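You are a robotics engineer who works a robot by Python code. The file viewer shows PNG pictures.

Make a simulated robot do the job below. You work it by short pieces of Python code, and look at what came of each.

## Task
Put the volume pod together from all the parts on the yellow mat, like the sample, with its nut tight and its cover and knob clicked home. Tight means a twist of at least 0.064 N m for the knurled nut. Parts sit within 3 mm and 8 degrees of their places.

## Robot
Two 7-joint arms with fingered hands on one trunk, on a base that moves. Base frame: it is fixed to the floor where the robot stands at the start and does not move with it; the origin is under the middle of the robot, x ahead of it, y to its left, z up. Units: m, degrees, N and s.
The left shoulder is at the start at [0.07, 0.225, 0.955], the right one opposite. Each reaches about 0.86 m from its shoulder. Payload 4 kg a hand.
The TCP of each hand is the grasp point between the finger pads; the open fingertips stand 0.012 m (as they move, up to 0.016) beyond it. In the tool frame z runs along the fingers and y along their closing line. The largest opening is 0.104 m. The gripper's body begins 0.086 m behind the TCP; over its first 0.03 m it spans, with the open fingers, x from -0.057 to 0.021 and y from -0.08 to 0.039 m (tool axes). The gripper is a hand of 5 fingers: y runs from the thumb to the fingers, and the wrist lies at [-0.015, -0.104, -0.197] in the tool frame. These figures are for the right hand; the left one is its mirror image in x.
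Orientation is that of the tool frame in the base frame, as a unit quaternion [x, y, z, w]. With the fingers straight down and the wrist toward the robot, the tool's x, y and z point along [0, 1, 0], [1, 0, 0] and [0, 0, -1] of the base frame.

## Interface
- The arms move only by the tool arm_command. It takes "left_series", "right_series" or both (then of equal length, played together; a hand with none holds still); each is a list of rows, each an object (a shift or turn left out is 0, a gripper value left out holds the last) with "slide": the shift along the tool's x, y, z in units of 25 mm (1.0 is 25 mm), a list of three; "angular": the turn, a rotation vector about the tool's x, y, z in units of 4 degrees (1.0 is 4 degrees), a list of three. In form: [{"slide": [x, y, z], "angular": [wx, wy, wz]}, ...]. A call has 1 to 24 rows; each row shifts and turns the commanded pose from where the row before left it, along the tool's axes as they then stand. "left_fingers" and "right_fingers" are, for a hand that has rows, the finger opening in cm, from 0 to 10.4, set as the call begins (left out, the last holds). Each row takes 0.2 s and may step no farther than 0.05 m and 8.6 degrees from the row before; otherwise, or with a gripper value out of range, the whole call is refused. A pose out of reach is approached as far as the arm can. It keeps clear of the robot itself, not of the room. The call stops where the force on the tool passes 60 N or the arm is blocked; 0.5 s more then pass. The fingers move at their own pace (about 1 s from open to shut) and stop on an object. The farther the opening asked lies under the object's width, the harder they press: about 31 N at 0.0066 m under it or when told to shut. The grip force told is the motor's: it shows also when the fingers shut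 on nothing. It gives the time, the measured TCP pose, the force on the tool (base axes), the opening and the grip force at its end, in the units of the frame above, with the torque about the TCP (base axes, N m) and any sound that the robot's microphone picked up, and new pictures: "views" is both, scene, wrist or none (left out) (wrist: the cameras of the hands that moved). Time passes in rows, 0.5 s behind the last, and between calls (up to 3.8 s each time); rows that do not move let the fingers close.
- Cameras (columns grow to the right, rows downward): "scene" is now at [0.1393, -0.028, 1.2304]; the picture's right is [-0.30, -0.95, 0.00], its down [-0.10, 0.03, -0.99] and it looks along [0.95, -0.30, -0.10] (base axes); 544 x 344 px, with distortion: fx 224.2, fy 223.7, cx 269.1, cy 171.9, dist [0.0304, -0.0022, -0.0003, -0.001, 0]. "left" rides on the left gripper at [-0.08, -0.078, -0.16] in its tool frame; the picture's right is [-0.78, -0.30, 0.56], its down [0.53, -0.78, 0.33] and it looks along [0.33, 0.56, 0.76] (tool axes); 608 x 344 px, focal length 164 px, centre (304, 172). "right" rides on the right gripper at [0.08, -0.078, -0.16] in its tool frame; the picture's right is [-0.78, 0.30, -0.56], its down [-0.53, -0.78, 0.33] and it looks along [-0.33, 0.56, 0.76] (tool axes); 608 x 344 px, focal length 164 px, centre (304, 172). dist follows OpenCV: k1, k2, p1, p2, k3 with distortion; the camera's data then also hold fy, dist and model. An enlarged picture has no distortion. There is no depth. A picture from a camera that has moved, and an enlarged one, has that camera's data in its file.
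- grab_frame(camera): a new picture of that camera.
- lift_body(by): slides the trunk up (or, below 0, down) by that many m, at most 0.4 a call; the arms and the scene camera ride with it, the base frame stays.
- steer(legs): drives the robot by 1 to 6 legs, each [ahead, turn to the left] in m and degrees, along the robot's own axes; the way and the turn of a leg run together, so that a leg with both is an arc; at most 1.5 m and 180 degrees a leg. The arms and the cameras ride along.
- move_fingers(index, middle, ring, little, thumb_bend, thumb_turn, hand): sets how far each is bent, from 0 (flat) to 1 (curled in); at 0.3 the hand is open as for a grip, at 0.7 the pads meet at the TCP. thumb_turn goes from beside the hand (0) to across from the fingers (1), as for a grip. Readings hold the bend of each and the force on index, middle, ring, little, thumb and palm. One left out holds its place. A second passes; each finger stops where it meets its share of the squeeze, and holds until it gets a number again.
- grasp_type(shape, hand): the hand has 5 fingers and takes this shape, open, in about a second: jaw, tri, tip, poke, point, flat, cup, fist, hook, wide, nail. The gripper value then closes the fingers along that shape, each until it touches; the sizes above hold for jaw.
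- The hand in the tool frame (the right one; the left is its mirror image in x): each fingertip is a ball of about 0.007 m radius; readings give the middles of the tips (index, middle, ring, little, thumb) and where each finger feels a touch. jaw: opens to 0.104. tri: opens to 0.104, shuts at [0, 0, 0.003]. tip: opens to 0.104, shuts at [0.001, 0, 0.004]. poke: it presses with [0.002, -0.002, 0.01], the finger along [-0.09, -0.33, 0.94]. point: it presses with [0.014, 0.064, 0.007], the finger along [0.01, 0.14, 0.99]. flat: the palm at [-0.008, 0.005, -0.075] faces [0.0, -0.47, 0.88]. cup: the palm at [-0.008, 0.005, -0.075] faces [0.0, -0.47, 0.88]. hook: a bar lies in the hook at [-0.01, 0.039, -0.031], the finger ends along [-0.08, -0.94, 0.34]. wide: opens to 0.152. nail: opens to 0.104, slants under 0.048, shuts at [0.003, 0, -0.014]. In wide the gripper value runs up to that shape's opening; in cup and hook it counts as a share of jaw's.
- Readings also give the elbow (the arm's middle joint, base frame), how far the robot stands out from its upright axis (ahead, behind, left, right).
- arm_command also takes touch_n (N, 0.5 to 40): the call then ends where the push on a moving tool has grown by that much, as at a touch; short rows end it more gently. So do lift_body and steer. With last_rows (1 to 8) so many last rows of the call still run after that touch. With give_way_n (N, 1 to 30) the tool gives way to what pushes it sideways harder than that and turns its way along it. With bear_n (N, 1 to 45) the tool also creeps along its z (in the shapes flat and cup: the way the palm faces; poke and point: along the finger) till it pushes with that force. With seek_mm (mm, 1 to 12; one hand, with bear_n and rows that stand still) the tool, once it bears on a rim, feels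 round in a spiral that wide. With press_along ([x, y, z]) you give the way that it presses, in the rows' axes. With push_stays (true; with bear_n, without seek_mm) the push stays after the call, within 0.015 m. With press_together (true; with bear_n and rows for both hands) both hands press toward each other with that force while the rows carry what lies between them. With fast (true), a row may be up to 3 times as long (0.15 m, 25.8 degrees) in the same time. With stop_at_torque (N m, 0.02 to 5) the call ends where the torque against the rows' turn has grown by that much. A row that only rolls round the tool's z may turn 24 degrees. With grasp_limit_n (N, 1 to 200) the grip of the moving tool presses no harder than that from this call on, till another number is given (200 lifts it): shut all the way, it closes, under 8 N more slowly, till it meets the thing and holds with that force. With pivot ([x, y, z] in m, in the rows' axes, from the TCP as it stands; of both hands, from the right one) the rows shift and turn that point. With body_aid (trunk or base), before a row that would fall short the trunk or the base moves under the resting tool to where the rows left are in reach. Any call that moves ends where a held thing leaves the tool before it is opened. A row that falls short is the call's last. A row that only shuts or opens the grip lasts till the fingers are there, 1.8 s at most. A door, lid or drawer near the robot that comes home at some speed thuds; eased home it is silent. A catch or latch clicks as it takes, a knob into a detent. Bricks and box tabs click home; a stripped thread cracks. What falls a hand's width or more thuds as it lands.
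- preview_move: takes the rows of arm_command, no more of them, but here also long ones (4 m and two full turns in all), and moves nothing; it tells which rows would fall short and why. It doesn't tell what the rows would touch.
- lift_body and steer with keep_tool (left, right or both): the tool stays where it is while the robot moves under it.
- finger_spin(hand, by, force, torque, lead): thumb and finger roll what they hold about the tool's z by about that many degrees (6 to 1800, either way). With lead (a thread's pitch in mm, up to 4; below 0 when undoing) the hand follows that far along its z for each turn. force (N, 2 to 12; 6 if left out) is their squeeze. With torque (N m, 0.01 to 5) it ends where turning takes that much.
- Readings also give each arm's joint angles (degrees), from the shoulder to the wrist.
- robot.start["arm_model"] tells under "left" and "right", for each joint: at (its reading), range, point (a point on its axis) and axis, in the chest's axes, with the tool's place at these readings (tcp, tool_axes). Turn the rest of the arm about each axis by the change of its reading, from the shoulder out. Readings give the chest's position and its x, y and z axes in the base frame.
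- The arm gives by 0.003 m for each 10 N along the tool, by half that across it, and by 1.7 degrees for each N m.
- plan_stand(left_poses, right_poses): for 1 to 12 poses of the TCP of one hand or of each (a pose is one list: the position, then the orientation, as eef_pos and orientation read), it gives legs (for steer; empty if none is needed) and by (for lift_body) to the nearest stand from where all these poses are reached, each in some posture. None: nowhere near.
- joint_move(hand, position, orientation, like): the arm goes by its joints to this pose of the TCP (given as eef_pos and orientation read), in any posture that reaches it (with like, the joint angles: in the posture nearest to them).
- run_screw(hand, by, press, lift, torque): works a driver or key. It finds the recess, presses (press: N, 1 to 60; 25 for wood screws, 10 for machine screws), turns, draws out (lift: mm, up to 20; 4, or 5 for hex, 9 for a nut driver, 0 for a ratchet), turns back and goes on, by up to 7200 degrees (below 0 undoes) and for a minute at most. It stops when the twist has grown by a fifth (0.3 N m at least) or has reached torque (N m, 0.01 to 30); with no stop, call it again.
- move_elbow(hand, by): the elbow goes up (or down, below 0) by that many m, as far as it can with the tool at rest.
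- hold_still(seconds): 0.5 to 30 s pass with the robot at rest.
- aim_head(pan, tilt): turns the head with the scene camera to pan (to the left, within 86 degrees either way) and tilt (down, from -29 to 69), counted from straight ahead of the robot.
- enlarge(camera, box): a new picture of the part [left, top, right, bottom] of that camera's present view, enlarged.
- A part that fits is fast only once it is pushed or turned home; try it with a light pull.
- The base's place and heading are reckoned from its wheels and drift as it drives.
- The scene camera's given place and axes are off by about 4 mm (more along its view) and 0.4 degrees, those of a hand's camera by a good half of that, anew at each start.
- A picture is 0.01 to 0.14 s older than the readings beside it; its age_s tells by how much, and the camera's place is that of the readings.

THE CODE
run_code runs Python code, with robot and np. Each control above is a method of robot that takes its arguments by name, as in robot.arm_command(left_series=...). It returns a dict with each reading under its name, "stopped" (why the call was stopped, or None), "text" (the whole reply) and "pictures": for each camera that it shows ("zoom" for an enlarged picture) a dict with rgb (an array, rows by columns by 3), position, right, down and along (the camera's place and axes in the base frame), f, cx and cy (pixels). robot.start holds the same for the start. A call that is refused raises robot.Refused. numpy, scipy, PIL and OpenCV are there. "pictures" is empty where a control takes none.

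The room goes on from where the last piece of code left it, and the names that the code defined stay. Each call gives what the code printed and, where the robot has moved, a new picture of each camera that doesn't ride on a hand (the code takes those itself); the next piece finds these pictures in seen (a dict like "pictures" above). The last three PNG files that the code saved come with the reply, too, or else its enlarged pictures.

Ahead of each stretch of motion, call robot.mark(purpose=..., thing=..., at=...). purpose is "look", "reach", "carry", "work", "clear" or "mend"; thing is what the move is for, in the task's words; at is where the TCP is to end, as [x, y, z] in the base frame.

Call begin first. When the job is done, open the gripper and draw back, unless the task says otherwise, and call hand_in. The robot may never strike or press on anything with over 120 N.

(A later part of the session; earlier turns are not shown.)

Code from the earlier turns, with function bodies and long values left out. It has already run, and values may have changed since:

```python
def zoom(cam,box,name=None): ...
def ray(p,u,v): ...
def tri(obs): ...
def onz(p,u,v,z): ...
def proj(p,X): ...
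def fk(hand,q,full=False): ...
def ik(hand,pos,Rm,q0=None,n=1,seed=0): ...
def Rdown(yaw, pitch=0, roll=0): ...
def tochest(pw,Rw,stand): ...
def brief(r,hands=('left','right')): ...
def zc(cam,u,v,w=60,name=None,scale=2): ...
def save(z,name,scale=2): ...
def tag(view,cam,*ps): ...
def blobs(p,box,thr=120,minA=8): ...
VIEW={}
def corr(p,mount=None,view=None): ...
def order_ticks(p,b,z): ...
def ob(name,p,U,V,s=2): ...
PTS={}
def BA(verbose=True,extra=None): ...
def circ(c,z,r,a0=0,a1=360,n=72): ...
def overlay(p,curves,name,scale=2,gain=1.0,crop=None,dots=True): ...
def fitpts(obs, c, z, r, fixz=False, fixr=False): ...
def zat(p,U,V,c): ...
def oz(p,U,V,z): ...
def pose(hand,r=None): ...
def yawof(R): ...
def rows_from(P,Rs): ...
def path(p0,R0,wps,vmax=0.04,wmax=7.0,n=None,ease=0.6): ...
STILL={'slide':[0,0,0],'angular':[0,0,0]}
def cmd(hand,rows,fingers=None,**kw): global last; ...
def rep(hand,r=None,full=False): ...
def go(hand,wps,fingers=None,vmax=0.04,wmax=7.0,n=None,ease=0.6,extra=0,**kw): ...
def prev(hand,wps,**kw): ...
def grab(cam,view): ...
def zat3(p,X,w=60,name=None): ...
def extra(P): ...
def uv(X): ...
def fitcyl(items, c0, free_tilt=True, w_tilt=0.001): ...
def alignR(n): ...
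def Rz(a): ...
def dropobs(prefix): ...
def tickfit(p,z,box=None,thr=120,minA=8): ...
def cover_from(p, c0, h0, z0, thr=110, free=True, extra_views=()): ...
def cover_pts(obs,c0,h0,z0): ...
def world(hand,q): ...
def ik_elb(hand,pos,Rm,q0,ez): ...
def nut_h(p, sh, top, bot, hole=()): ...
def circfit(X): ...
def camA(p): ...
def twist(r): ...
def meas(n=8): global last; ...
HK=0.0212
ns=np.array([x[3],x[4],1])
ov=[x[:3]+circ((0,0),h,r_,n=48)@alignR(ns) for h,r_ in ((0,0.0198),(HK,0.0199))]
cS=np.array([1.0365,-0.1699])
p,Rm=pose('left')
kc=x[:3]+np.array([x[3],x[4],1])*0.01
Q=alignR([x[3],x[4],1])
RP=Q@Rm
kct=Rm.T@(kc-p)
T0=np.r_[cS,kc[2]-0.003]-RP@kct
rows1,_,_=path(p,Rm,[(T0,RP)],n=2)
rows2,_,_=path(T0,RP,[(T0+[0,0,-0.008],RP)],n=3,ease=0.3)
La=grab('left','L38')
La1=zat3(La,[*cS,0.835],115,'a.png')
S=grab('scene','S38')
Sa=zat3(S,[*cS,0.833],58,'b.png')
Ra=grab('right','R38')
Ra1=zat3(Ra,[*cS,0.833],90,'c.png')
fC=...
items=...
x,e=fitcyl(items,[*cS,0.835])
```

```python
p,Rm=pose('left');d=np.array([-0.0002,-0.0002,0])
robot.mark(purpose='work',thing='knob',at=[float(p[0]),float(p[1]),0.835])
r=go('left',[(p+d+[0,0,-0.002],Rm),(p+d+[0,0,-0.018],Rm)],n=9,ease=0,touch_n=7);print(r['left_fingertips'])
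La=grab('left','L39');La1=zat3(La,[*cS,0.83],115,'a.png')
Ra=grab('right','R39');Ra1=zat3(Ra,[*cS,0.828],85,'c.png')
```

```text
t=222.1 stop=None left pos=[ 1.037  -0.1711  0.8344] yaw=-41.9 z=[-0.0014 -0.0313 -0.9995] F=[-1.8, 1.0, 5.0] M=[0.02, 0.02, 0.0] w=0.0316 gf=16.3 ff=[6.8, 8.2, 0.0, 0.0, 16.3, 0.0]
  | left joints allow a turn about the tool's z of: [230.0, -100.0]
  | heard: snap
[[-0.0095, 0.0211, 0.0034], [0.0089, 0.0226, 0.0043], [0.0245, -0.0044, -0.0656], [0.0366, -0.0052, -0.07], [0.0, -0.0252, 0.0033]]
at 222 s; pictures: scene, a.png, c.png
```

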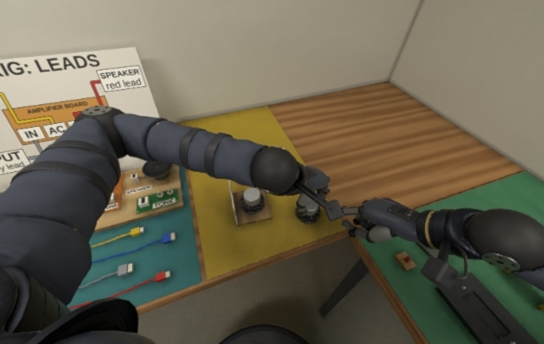

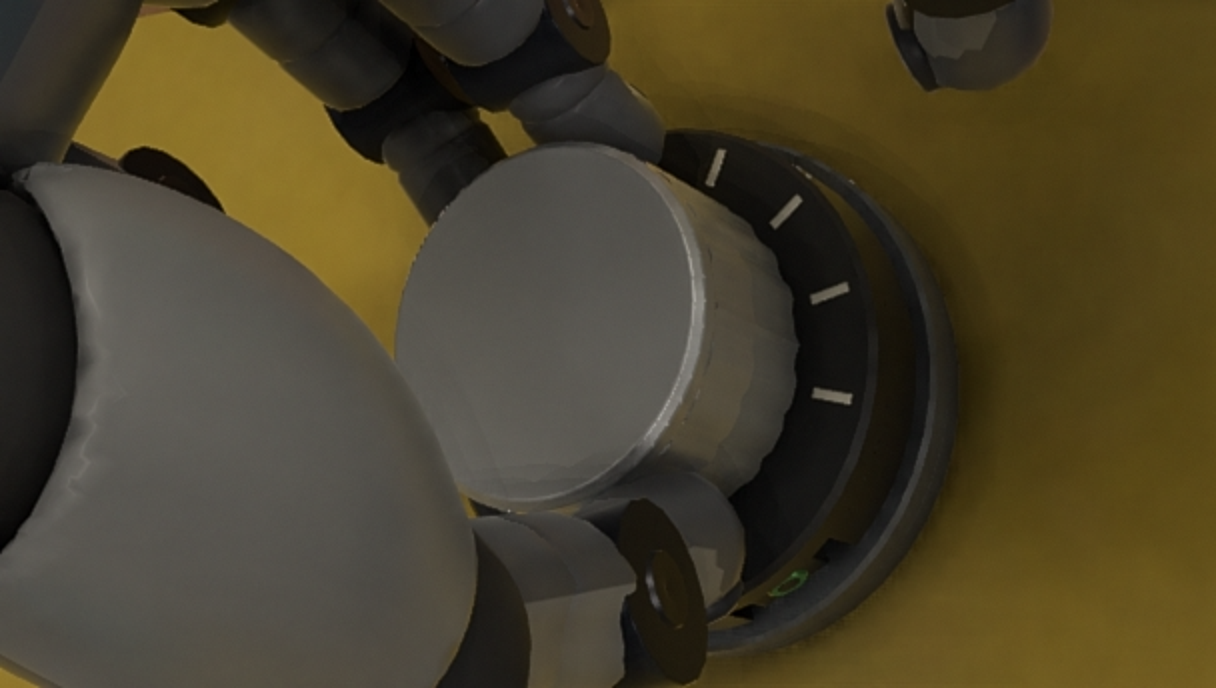

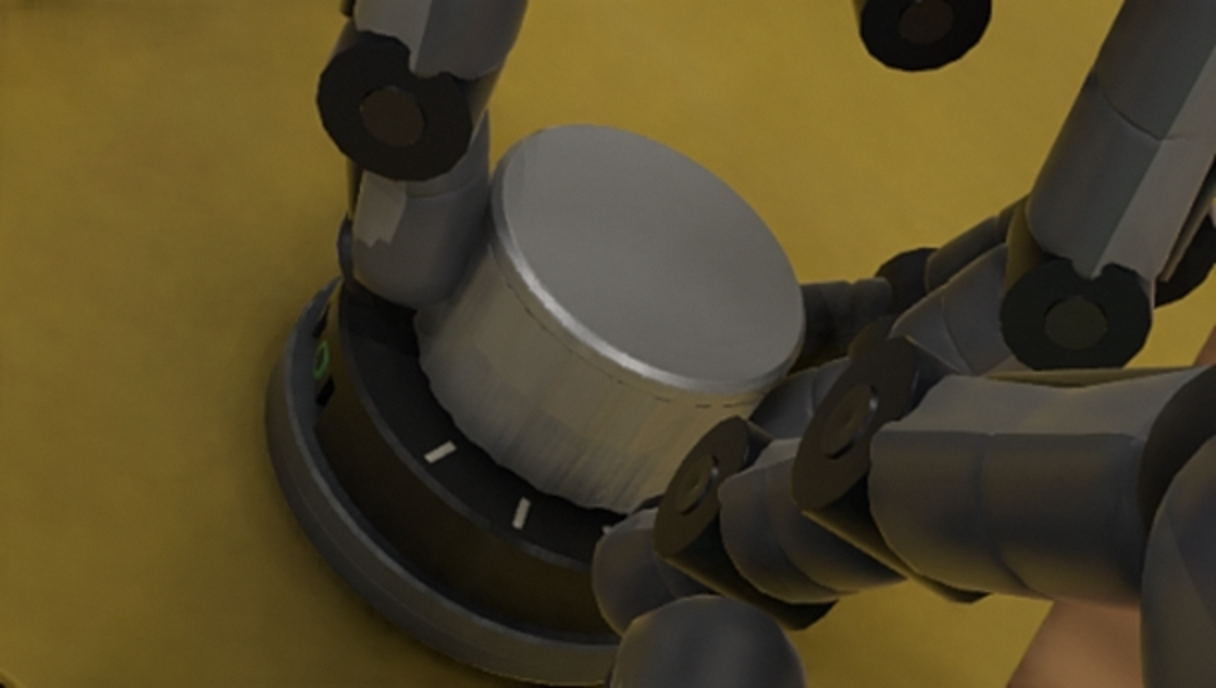

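```python
ob('g0',La1,832,396);ob('g0',Ra1,440,452);ob('g1',La1,829,293);ob('g1',Ra1,521,514);ob('g3',La1,716,168);ob('g_jk',La1,788,584);ob('g_jk',Ra1,321,359)
BA(False,extra)
items=[(La1,*t,HK,0.0199) for t in ((395,345),(408,280),(462,190),(525,149),(575,142),(706,305),(682,405),(625,477),(525,511),(665,185))]
items+=[(Ra1,*t,HK,0.0199) for t in ((489,198),(518,142),(582,125),(665,150),(765,237),(805,325),(770,385),(710,395),(620,362),(535,288))]
items+=[(La1,*t,0,0.0198) for t in ((798,350),(786,420),(778,262),(755,478))]+[(Ra1,*t,0,0.0198) for t in ((414,330),(434,395),(497,462),(565,500),(625,513))]
x,e=fitcyl(items,[*cS,0.822]);print(x,'top over cover',x[2]+HK-PTS['g0'][2],np.abs(e).max())
p,Rm=pose('left')
r=go('left',[(p+[-0.0004,0.0002,0.0042],Rm)],n=2,extra=3)
La=grab('left','L40');La1=zat3(La,[*cS,0.83],115,'a.png')
Ra=grab('right','R40');Ra1=zat3(Ra,[*cS,0.828],85,'c.png')
```

```text
[ 1.036  -0.17    0.8216  0.0118  0.0011] top over cover 0.022044040457115277 0.57
t=223.2 stop=None left pos=[ 1.0362 -0.171   0.8346] yaw=-42.0 z=[-0.0022 -0.0294 -0.9996] F=[0.6, 0.5, -0.2] M=[0.01, -0.04, 0.0] w=0.032 gf=16.1 ff=[7.4, 7.7, 0.0, 0.0, 15.0, 0.1]
  | left_mean force: [0.09, 0.15, -0.37]
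  | right_mean force: [0.11, -0.09, 0.2]
  | left joints allow a turn about the tool's z of: [230.0, -100.0]
at 223 s; pictures: scene, a.png, c.png
```

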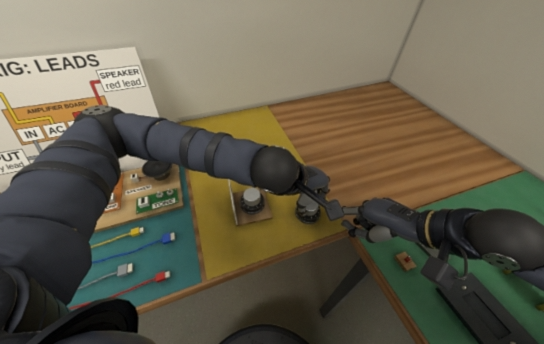

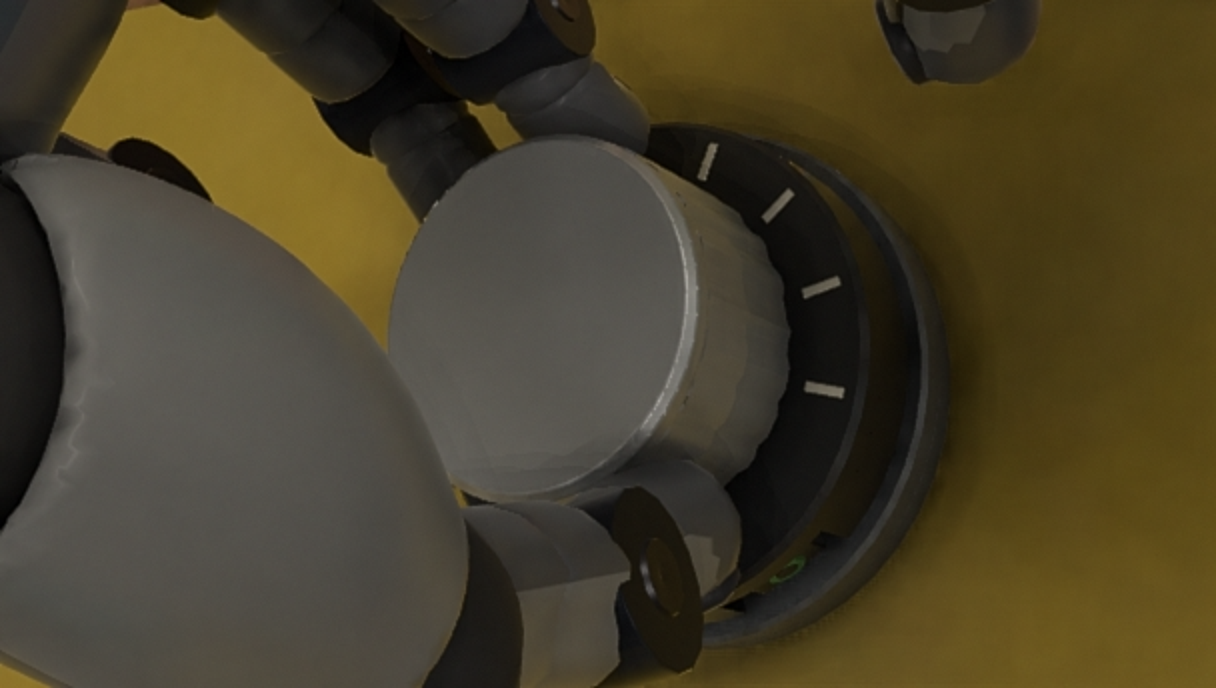

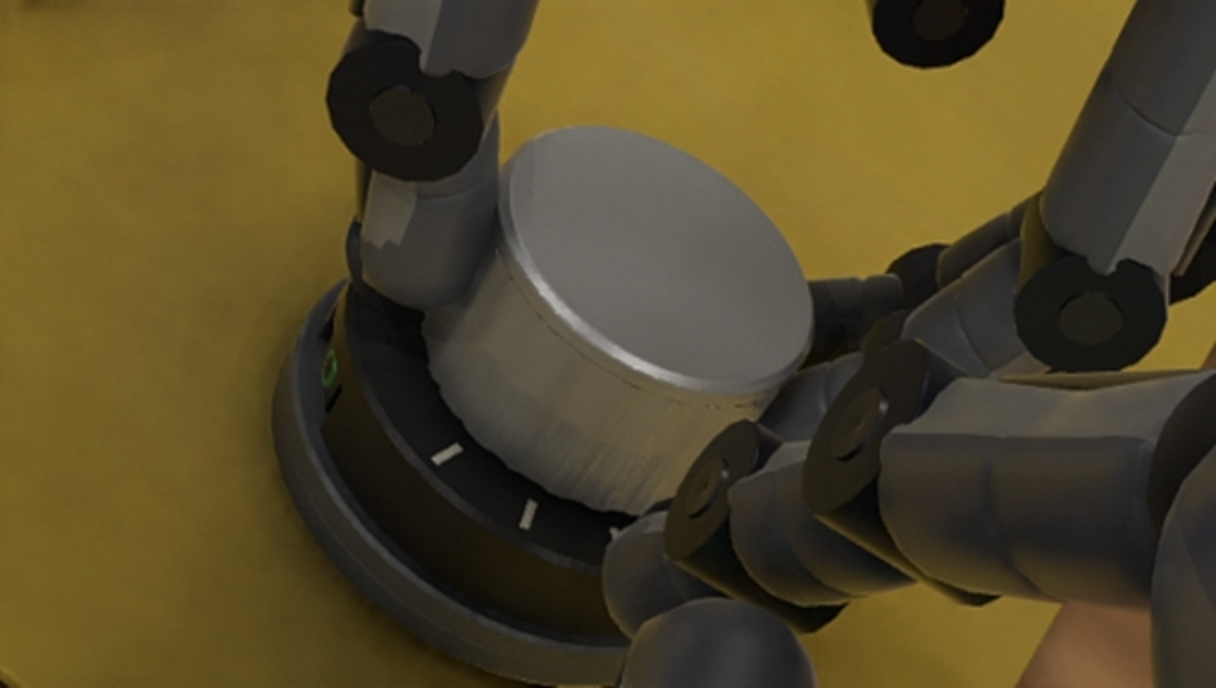

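```python
p,Rm=pose('left')
r=go('left',[(p+[0,0,0.0025],Rm)],n=2,extra=3)
La=grab('left','L41');La1=zat3(La,[*cS,0.83],115,'a.png')
Ra=grab('right','R41');Ra1=zat3(Ra,[*cS,0.828],85,'c.png')
```

```text
t=224.3 stop=None left pos=[ 1.0356 -0.171   0.8369] yaw=-42.0 z=[-0.0022 -0.0294 -0.9996] F=[0.3, 0.6, -3.4] M=[0.01, 0.05, 0.01] w=0.0314 gf=16.5 ff=[7.3, 7.5, 0.0, 0.0, 14.7, 0.0]
  | left_mean force: [-0.04, 0.43, -2.91]
  | right_mean force: [0.1, -0.02, -0.01]
  | left joints allow a turn about the tool's z of: [230.0, -100.0]
at 224 s; pictures: scene, a.png, c.png
```

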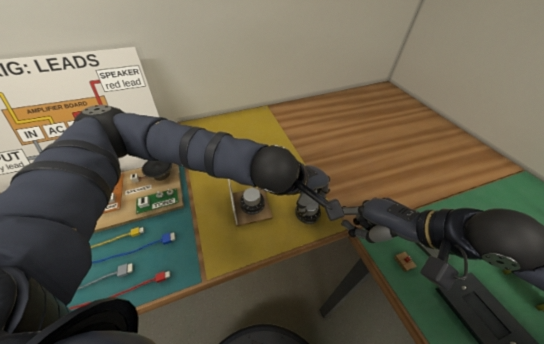

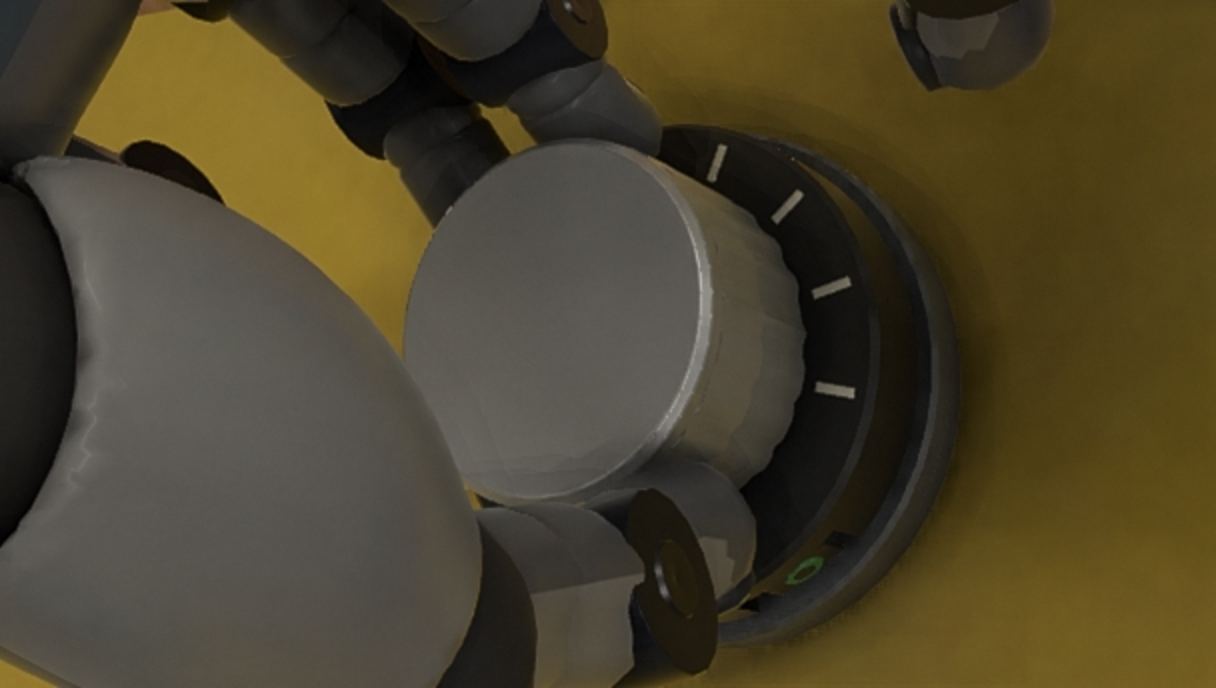

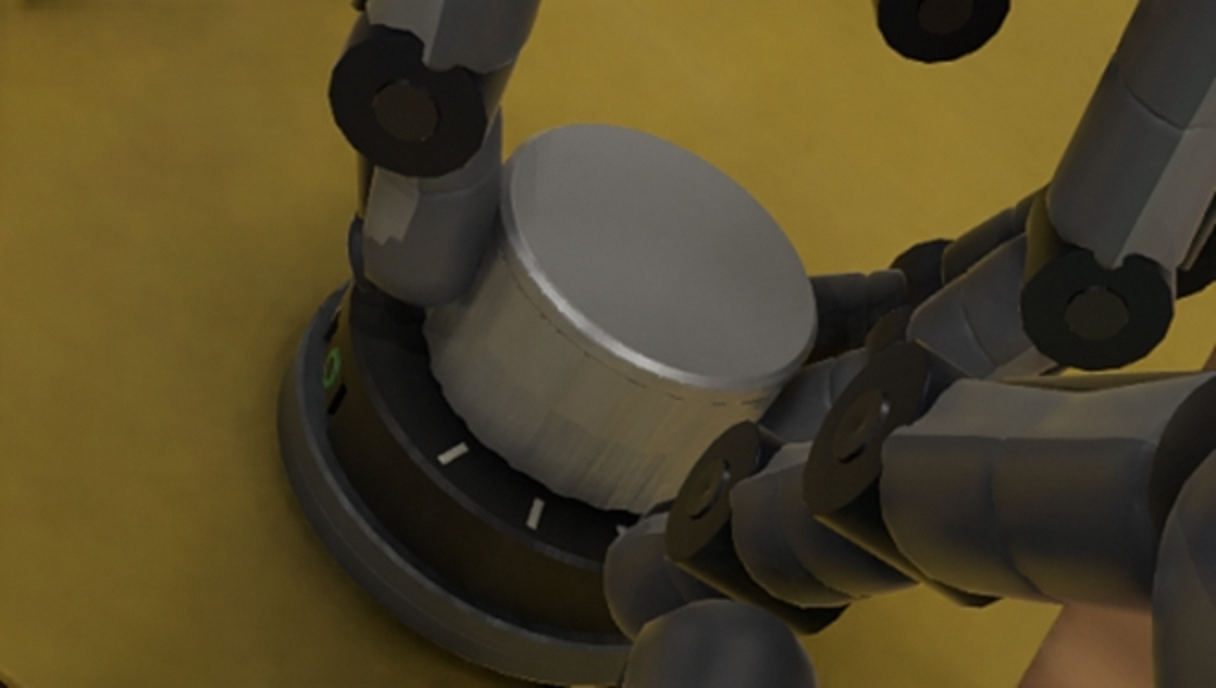

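```python
p,Rm=pose('left')
r=go('left',[(p+[0,0,-0.005],Rm)],n=3,ease=0.2,touch_n=6)
p,Rm=pose('left');pr,Rr=pose('right')
endL=p+[0.06,0.045,0.15];endR=pr+[0.0,-0.10,0.11]
robot.mark(purpose='clear',thing='knob',at=[float(t) for t in endL])
rowsL,_,_=path(p,Rm,[(p+[0,0,0.035],Rm),(endL,Rdown(-35))],n=9)
rowsR,_,_=path(pr,Rr,[(endR,Rdown(28,5,6))],n=9)
print(robot.preview_move(left_series=rowsL,right_series=rowsR)['text'].split('\n')[0])
r=robot.arm_command(left_series=[STILL]*2+rowsL,right_series=[STILL]*2+rowsR,left_fingers=8.0);last=r;rep('left');rep('right')
La=grab('left','L42');La1=zat3(La,[*cS,0.822],90,'a.png')
S=grab('scene','S42');Sa=zat3(S,[*cS,0.822],56,'b.png')
Ra=grab('right','R42');Ra1=zat3(Ra,[*cS,0.822],70,'c.png')
```

```text
t=225.3 stop=None left pos=[ 1.0362 -0.1707  0.8337] yaw=-41.9 z=[-0.0032 -0.0321 -0.9995] F=[0.4, -1.3, 3.7] M=[0.04, 0.03, -0.01] w=0.0314 gf=15.9 ff=[8.0, 8.1, 0.0, 0.0, 14.9, 0.0]
  | left joints allow a turn about the tool's z of: [230.0, -100.0]
every row is in reach
t=229.3 stop=None left pos=[ 1.0974 -0.1238  0.9839] yaw=-35.0 z=[-0.0054  0.0017 -1.    ] F=[0.4, 0.0, -0.3] M=[-0.02, 0.0, 0.0] w=0.0795 gf=0.1 ff=[0.0, 0.0, 0.0, 0.0, 0.0, 0.0]
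  | left joints allow a turn about the tool's z of: [210.0, -150.0]
  | right joints allow a turn about the tool's z of: [40.0, 0.0]
t=229.3 stop=None right pos=[ 0.9547 -0.3583  0.9504] yaw=28.0 z=[ 0.033   0.1291 -0.9911] F=[-0.1, 0.1, 0.6] M=[-0.01, 0.02, 0.02] w=0.096 gf=0.0 ff=[0.1, 0.0, 0.1, 0.0, 0.1, 0.0]
  | left joints allow a turn about the tool's z of: [210.0, -150.0]
  | right joints allow a turn about the tool's z of: [40.0, 0.0]
at 229 s; pictures: scene, a.png, b.png, c.png
```

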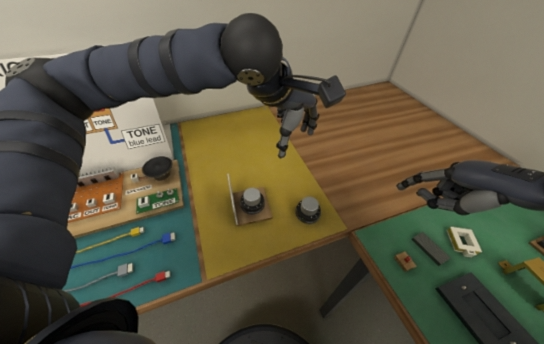

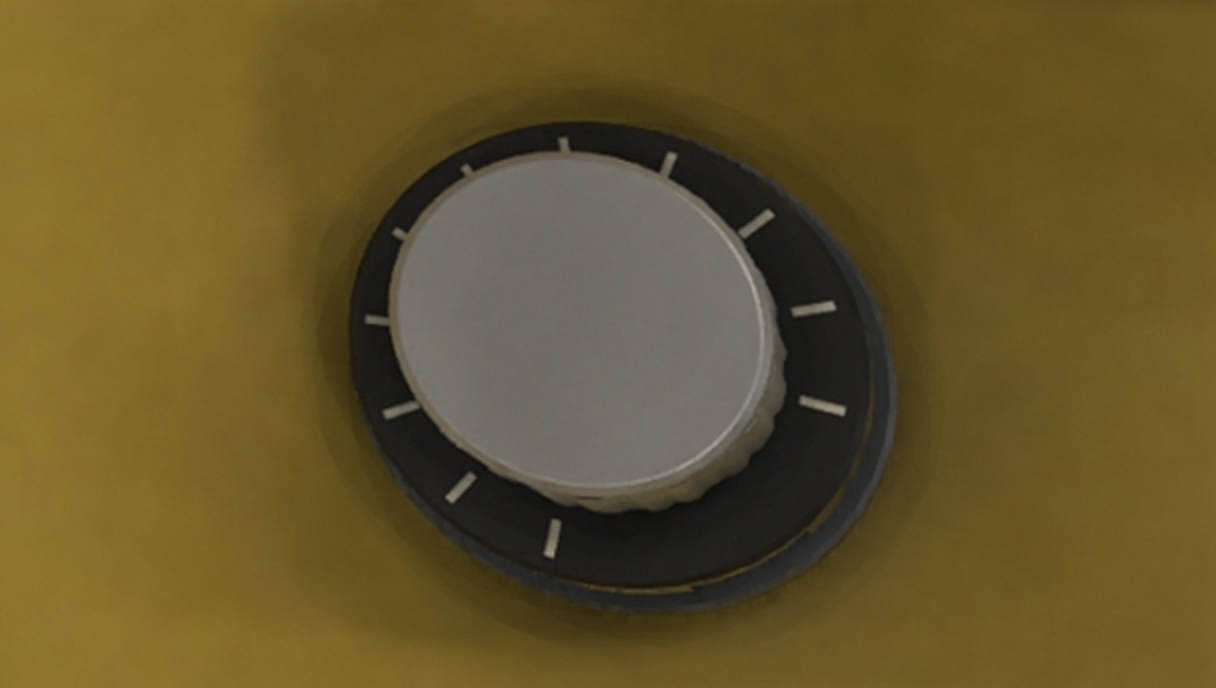

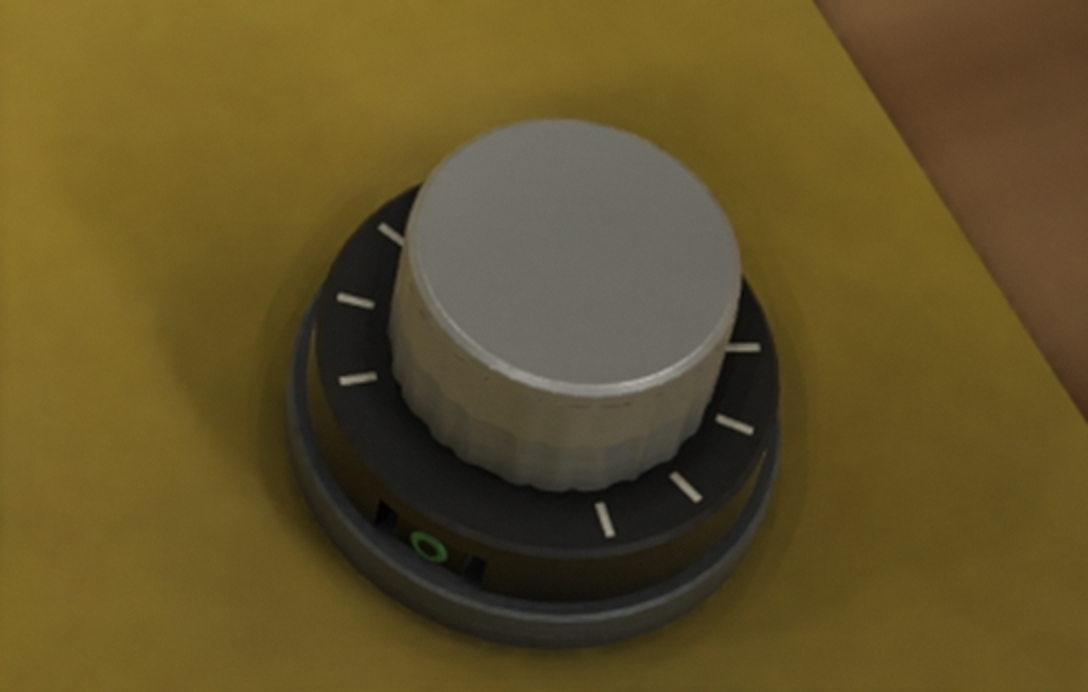

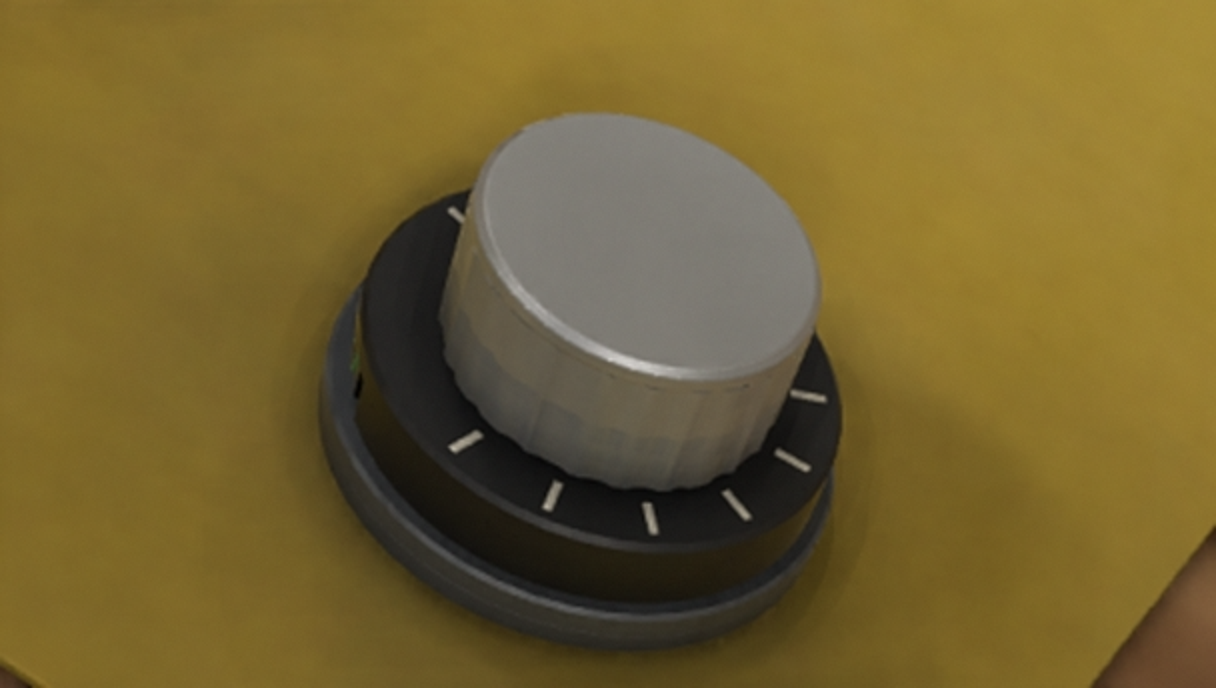

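```python
fC=cover_pts([(La1,0,822,406),(La1,1,813,309),(La1,10,553,538),(La1,9,461,488),(Sa,0,604,520),(Sa,1,686,487),(Sa,2,734,424),(Sa,10,358,379),(Sa,9,355,300),(Ra1,0,466,441),(Ra1,1,552,496),(Ra1,2,651,518),(Ra1,3,737,505),(Ra1,4,793,460)],cS,147,0.82);print(fC)
xf,e=fitpts([(La1,388,300),(La1,555,151),(La1,770,325),(La1,600,494),(Sa,406,245),(Sa,560,119),(Sa,741,265),(Sa,585,396),(Ra1,473,200),(Ra1,605,112),(Ra1,821,285),(Ra1,690,381)],cS,0.843,0.02);print(xf,'knob over cover',xf[2]-fC['c'][2],'off centre',np.linalg.norm(xf[:2]-fC['c'][:2]))
d=oz(Sa,429,548,fC['c'][2]-0.008)[:2]-fC['c'][:2];print('jack',np.degrees(np.arctan2(d[1],d[0]))%360)
print('sample plate corner',PTS['plate2'])
Sm=zc('scene',262,195,290,'a.png');tag('S42','scene',Sm);print(proj(corr(Sm),np.array([PTS['plate1'],PTS['plate2'],PTS['card1']]))*2)
save(La,'b.png');save(Ra,'c.png')
```

```text
{'c': array([ 1.0381, -0.1699,  0.8187]), 'h': np.float64(147.4200979570767), 'n': array([-0.0078, -0.0056,  1.    ]), 'rms': 0.4788037160353189}
[ 1.038  -0.1702  0.8403  0.0201] knob over cover 0.021571763359807483 off centre 0.00034372896297451877
jack 149.30045854100263
sample plate corner [ 1.0169 -0.0829  0.8068]
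[[548.5054 316.4214]
 [581.2176 430.4963]
 [410.8014 266.1204]]
at 229 s; pictures: a.png, b.png, c.png
```

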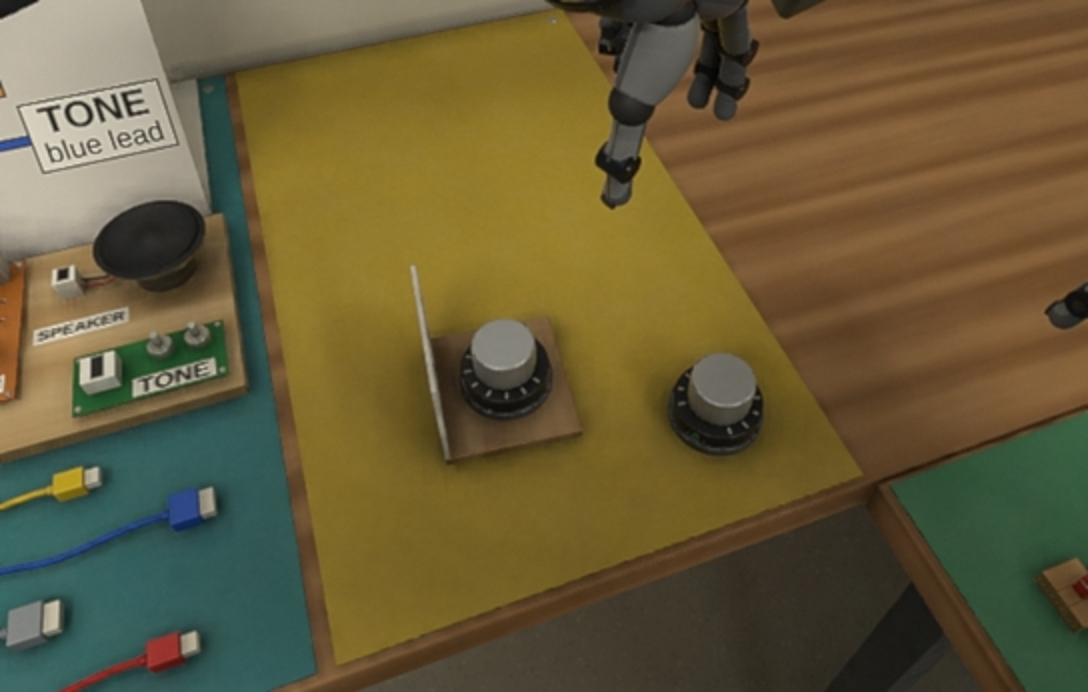

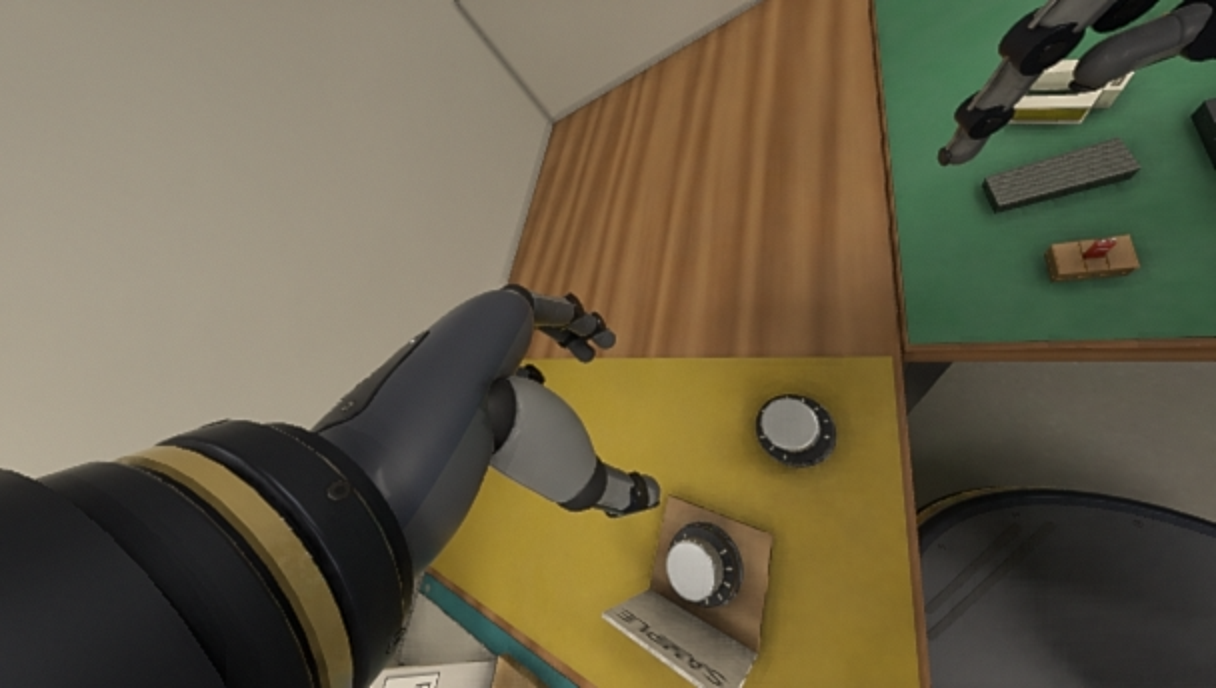

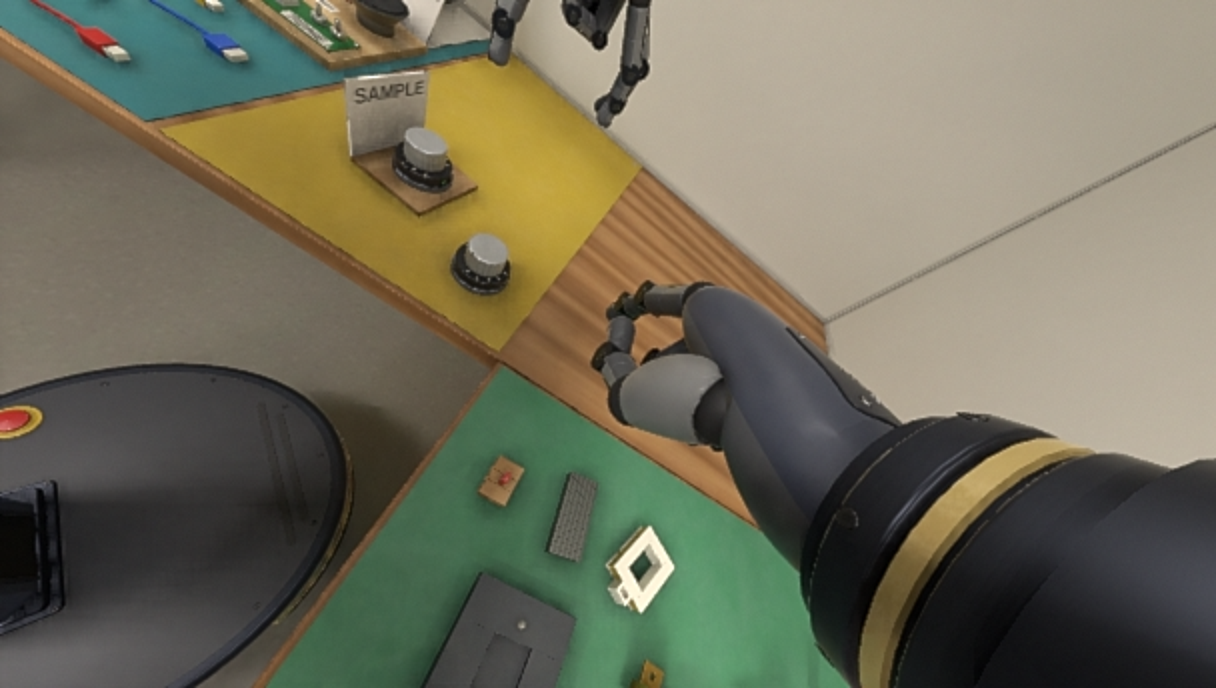

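Request:
hand_in()

```text
Handed in.
```

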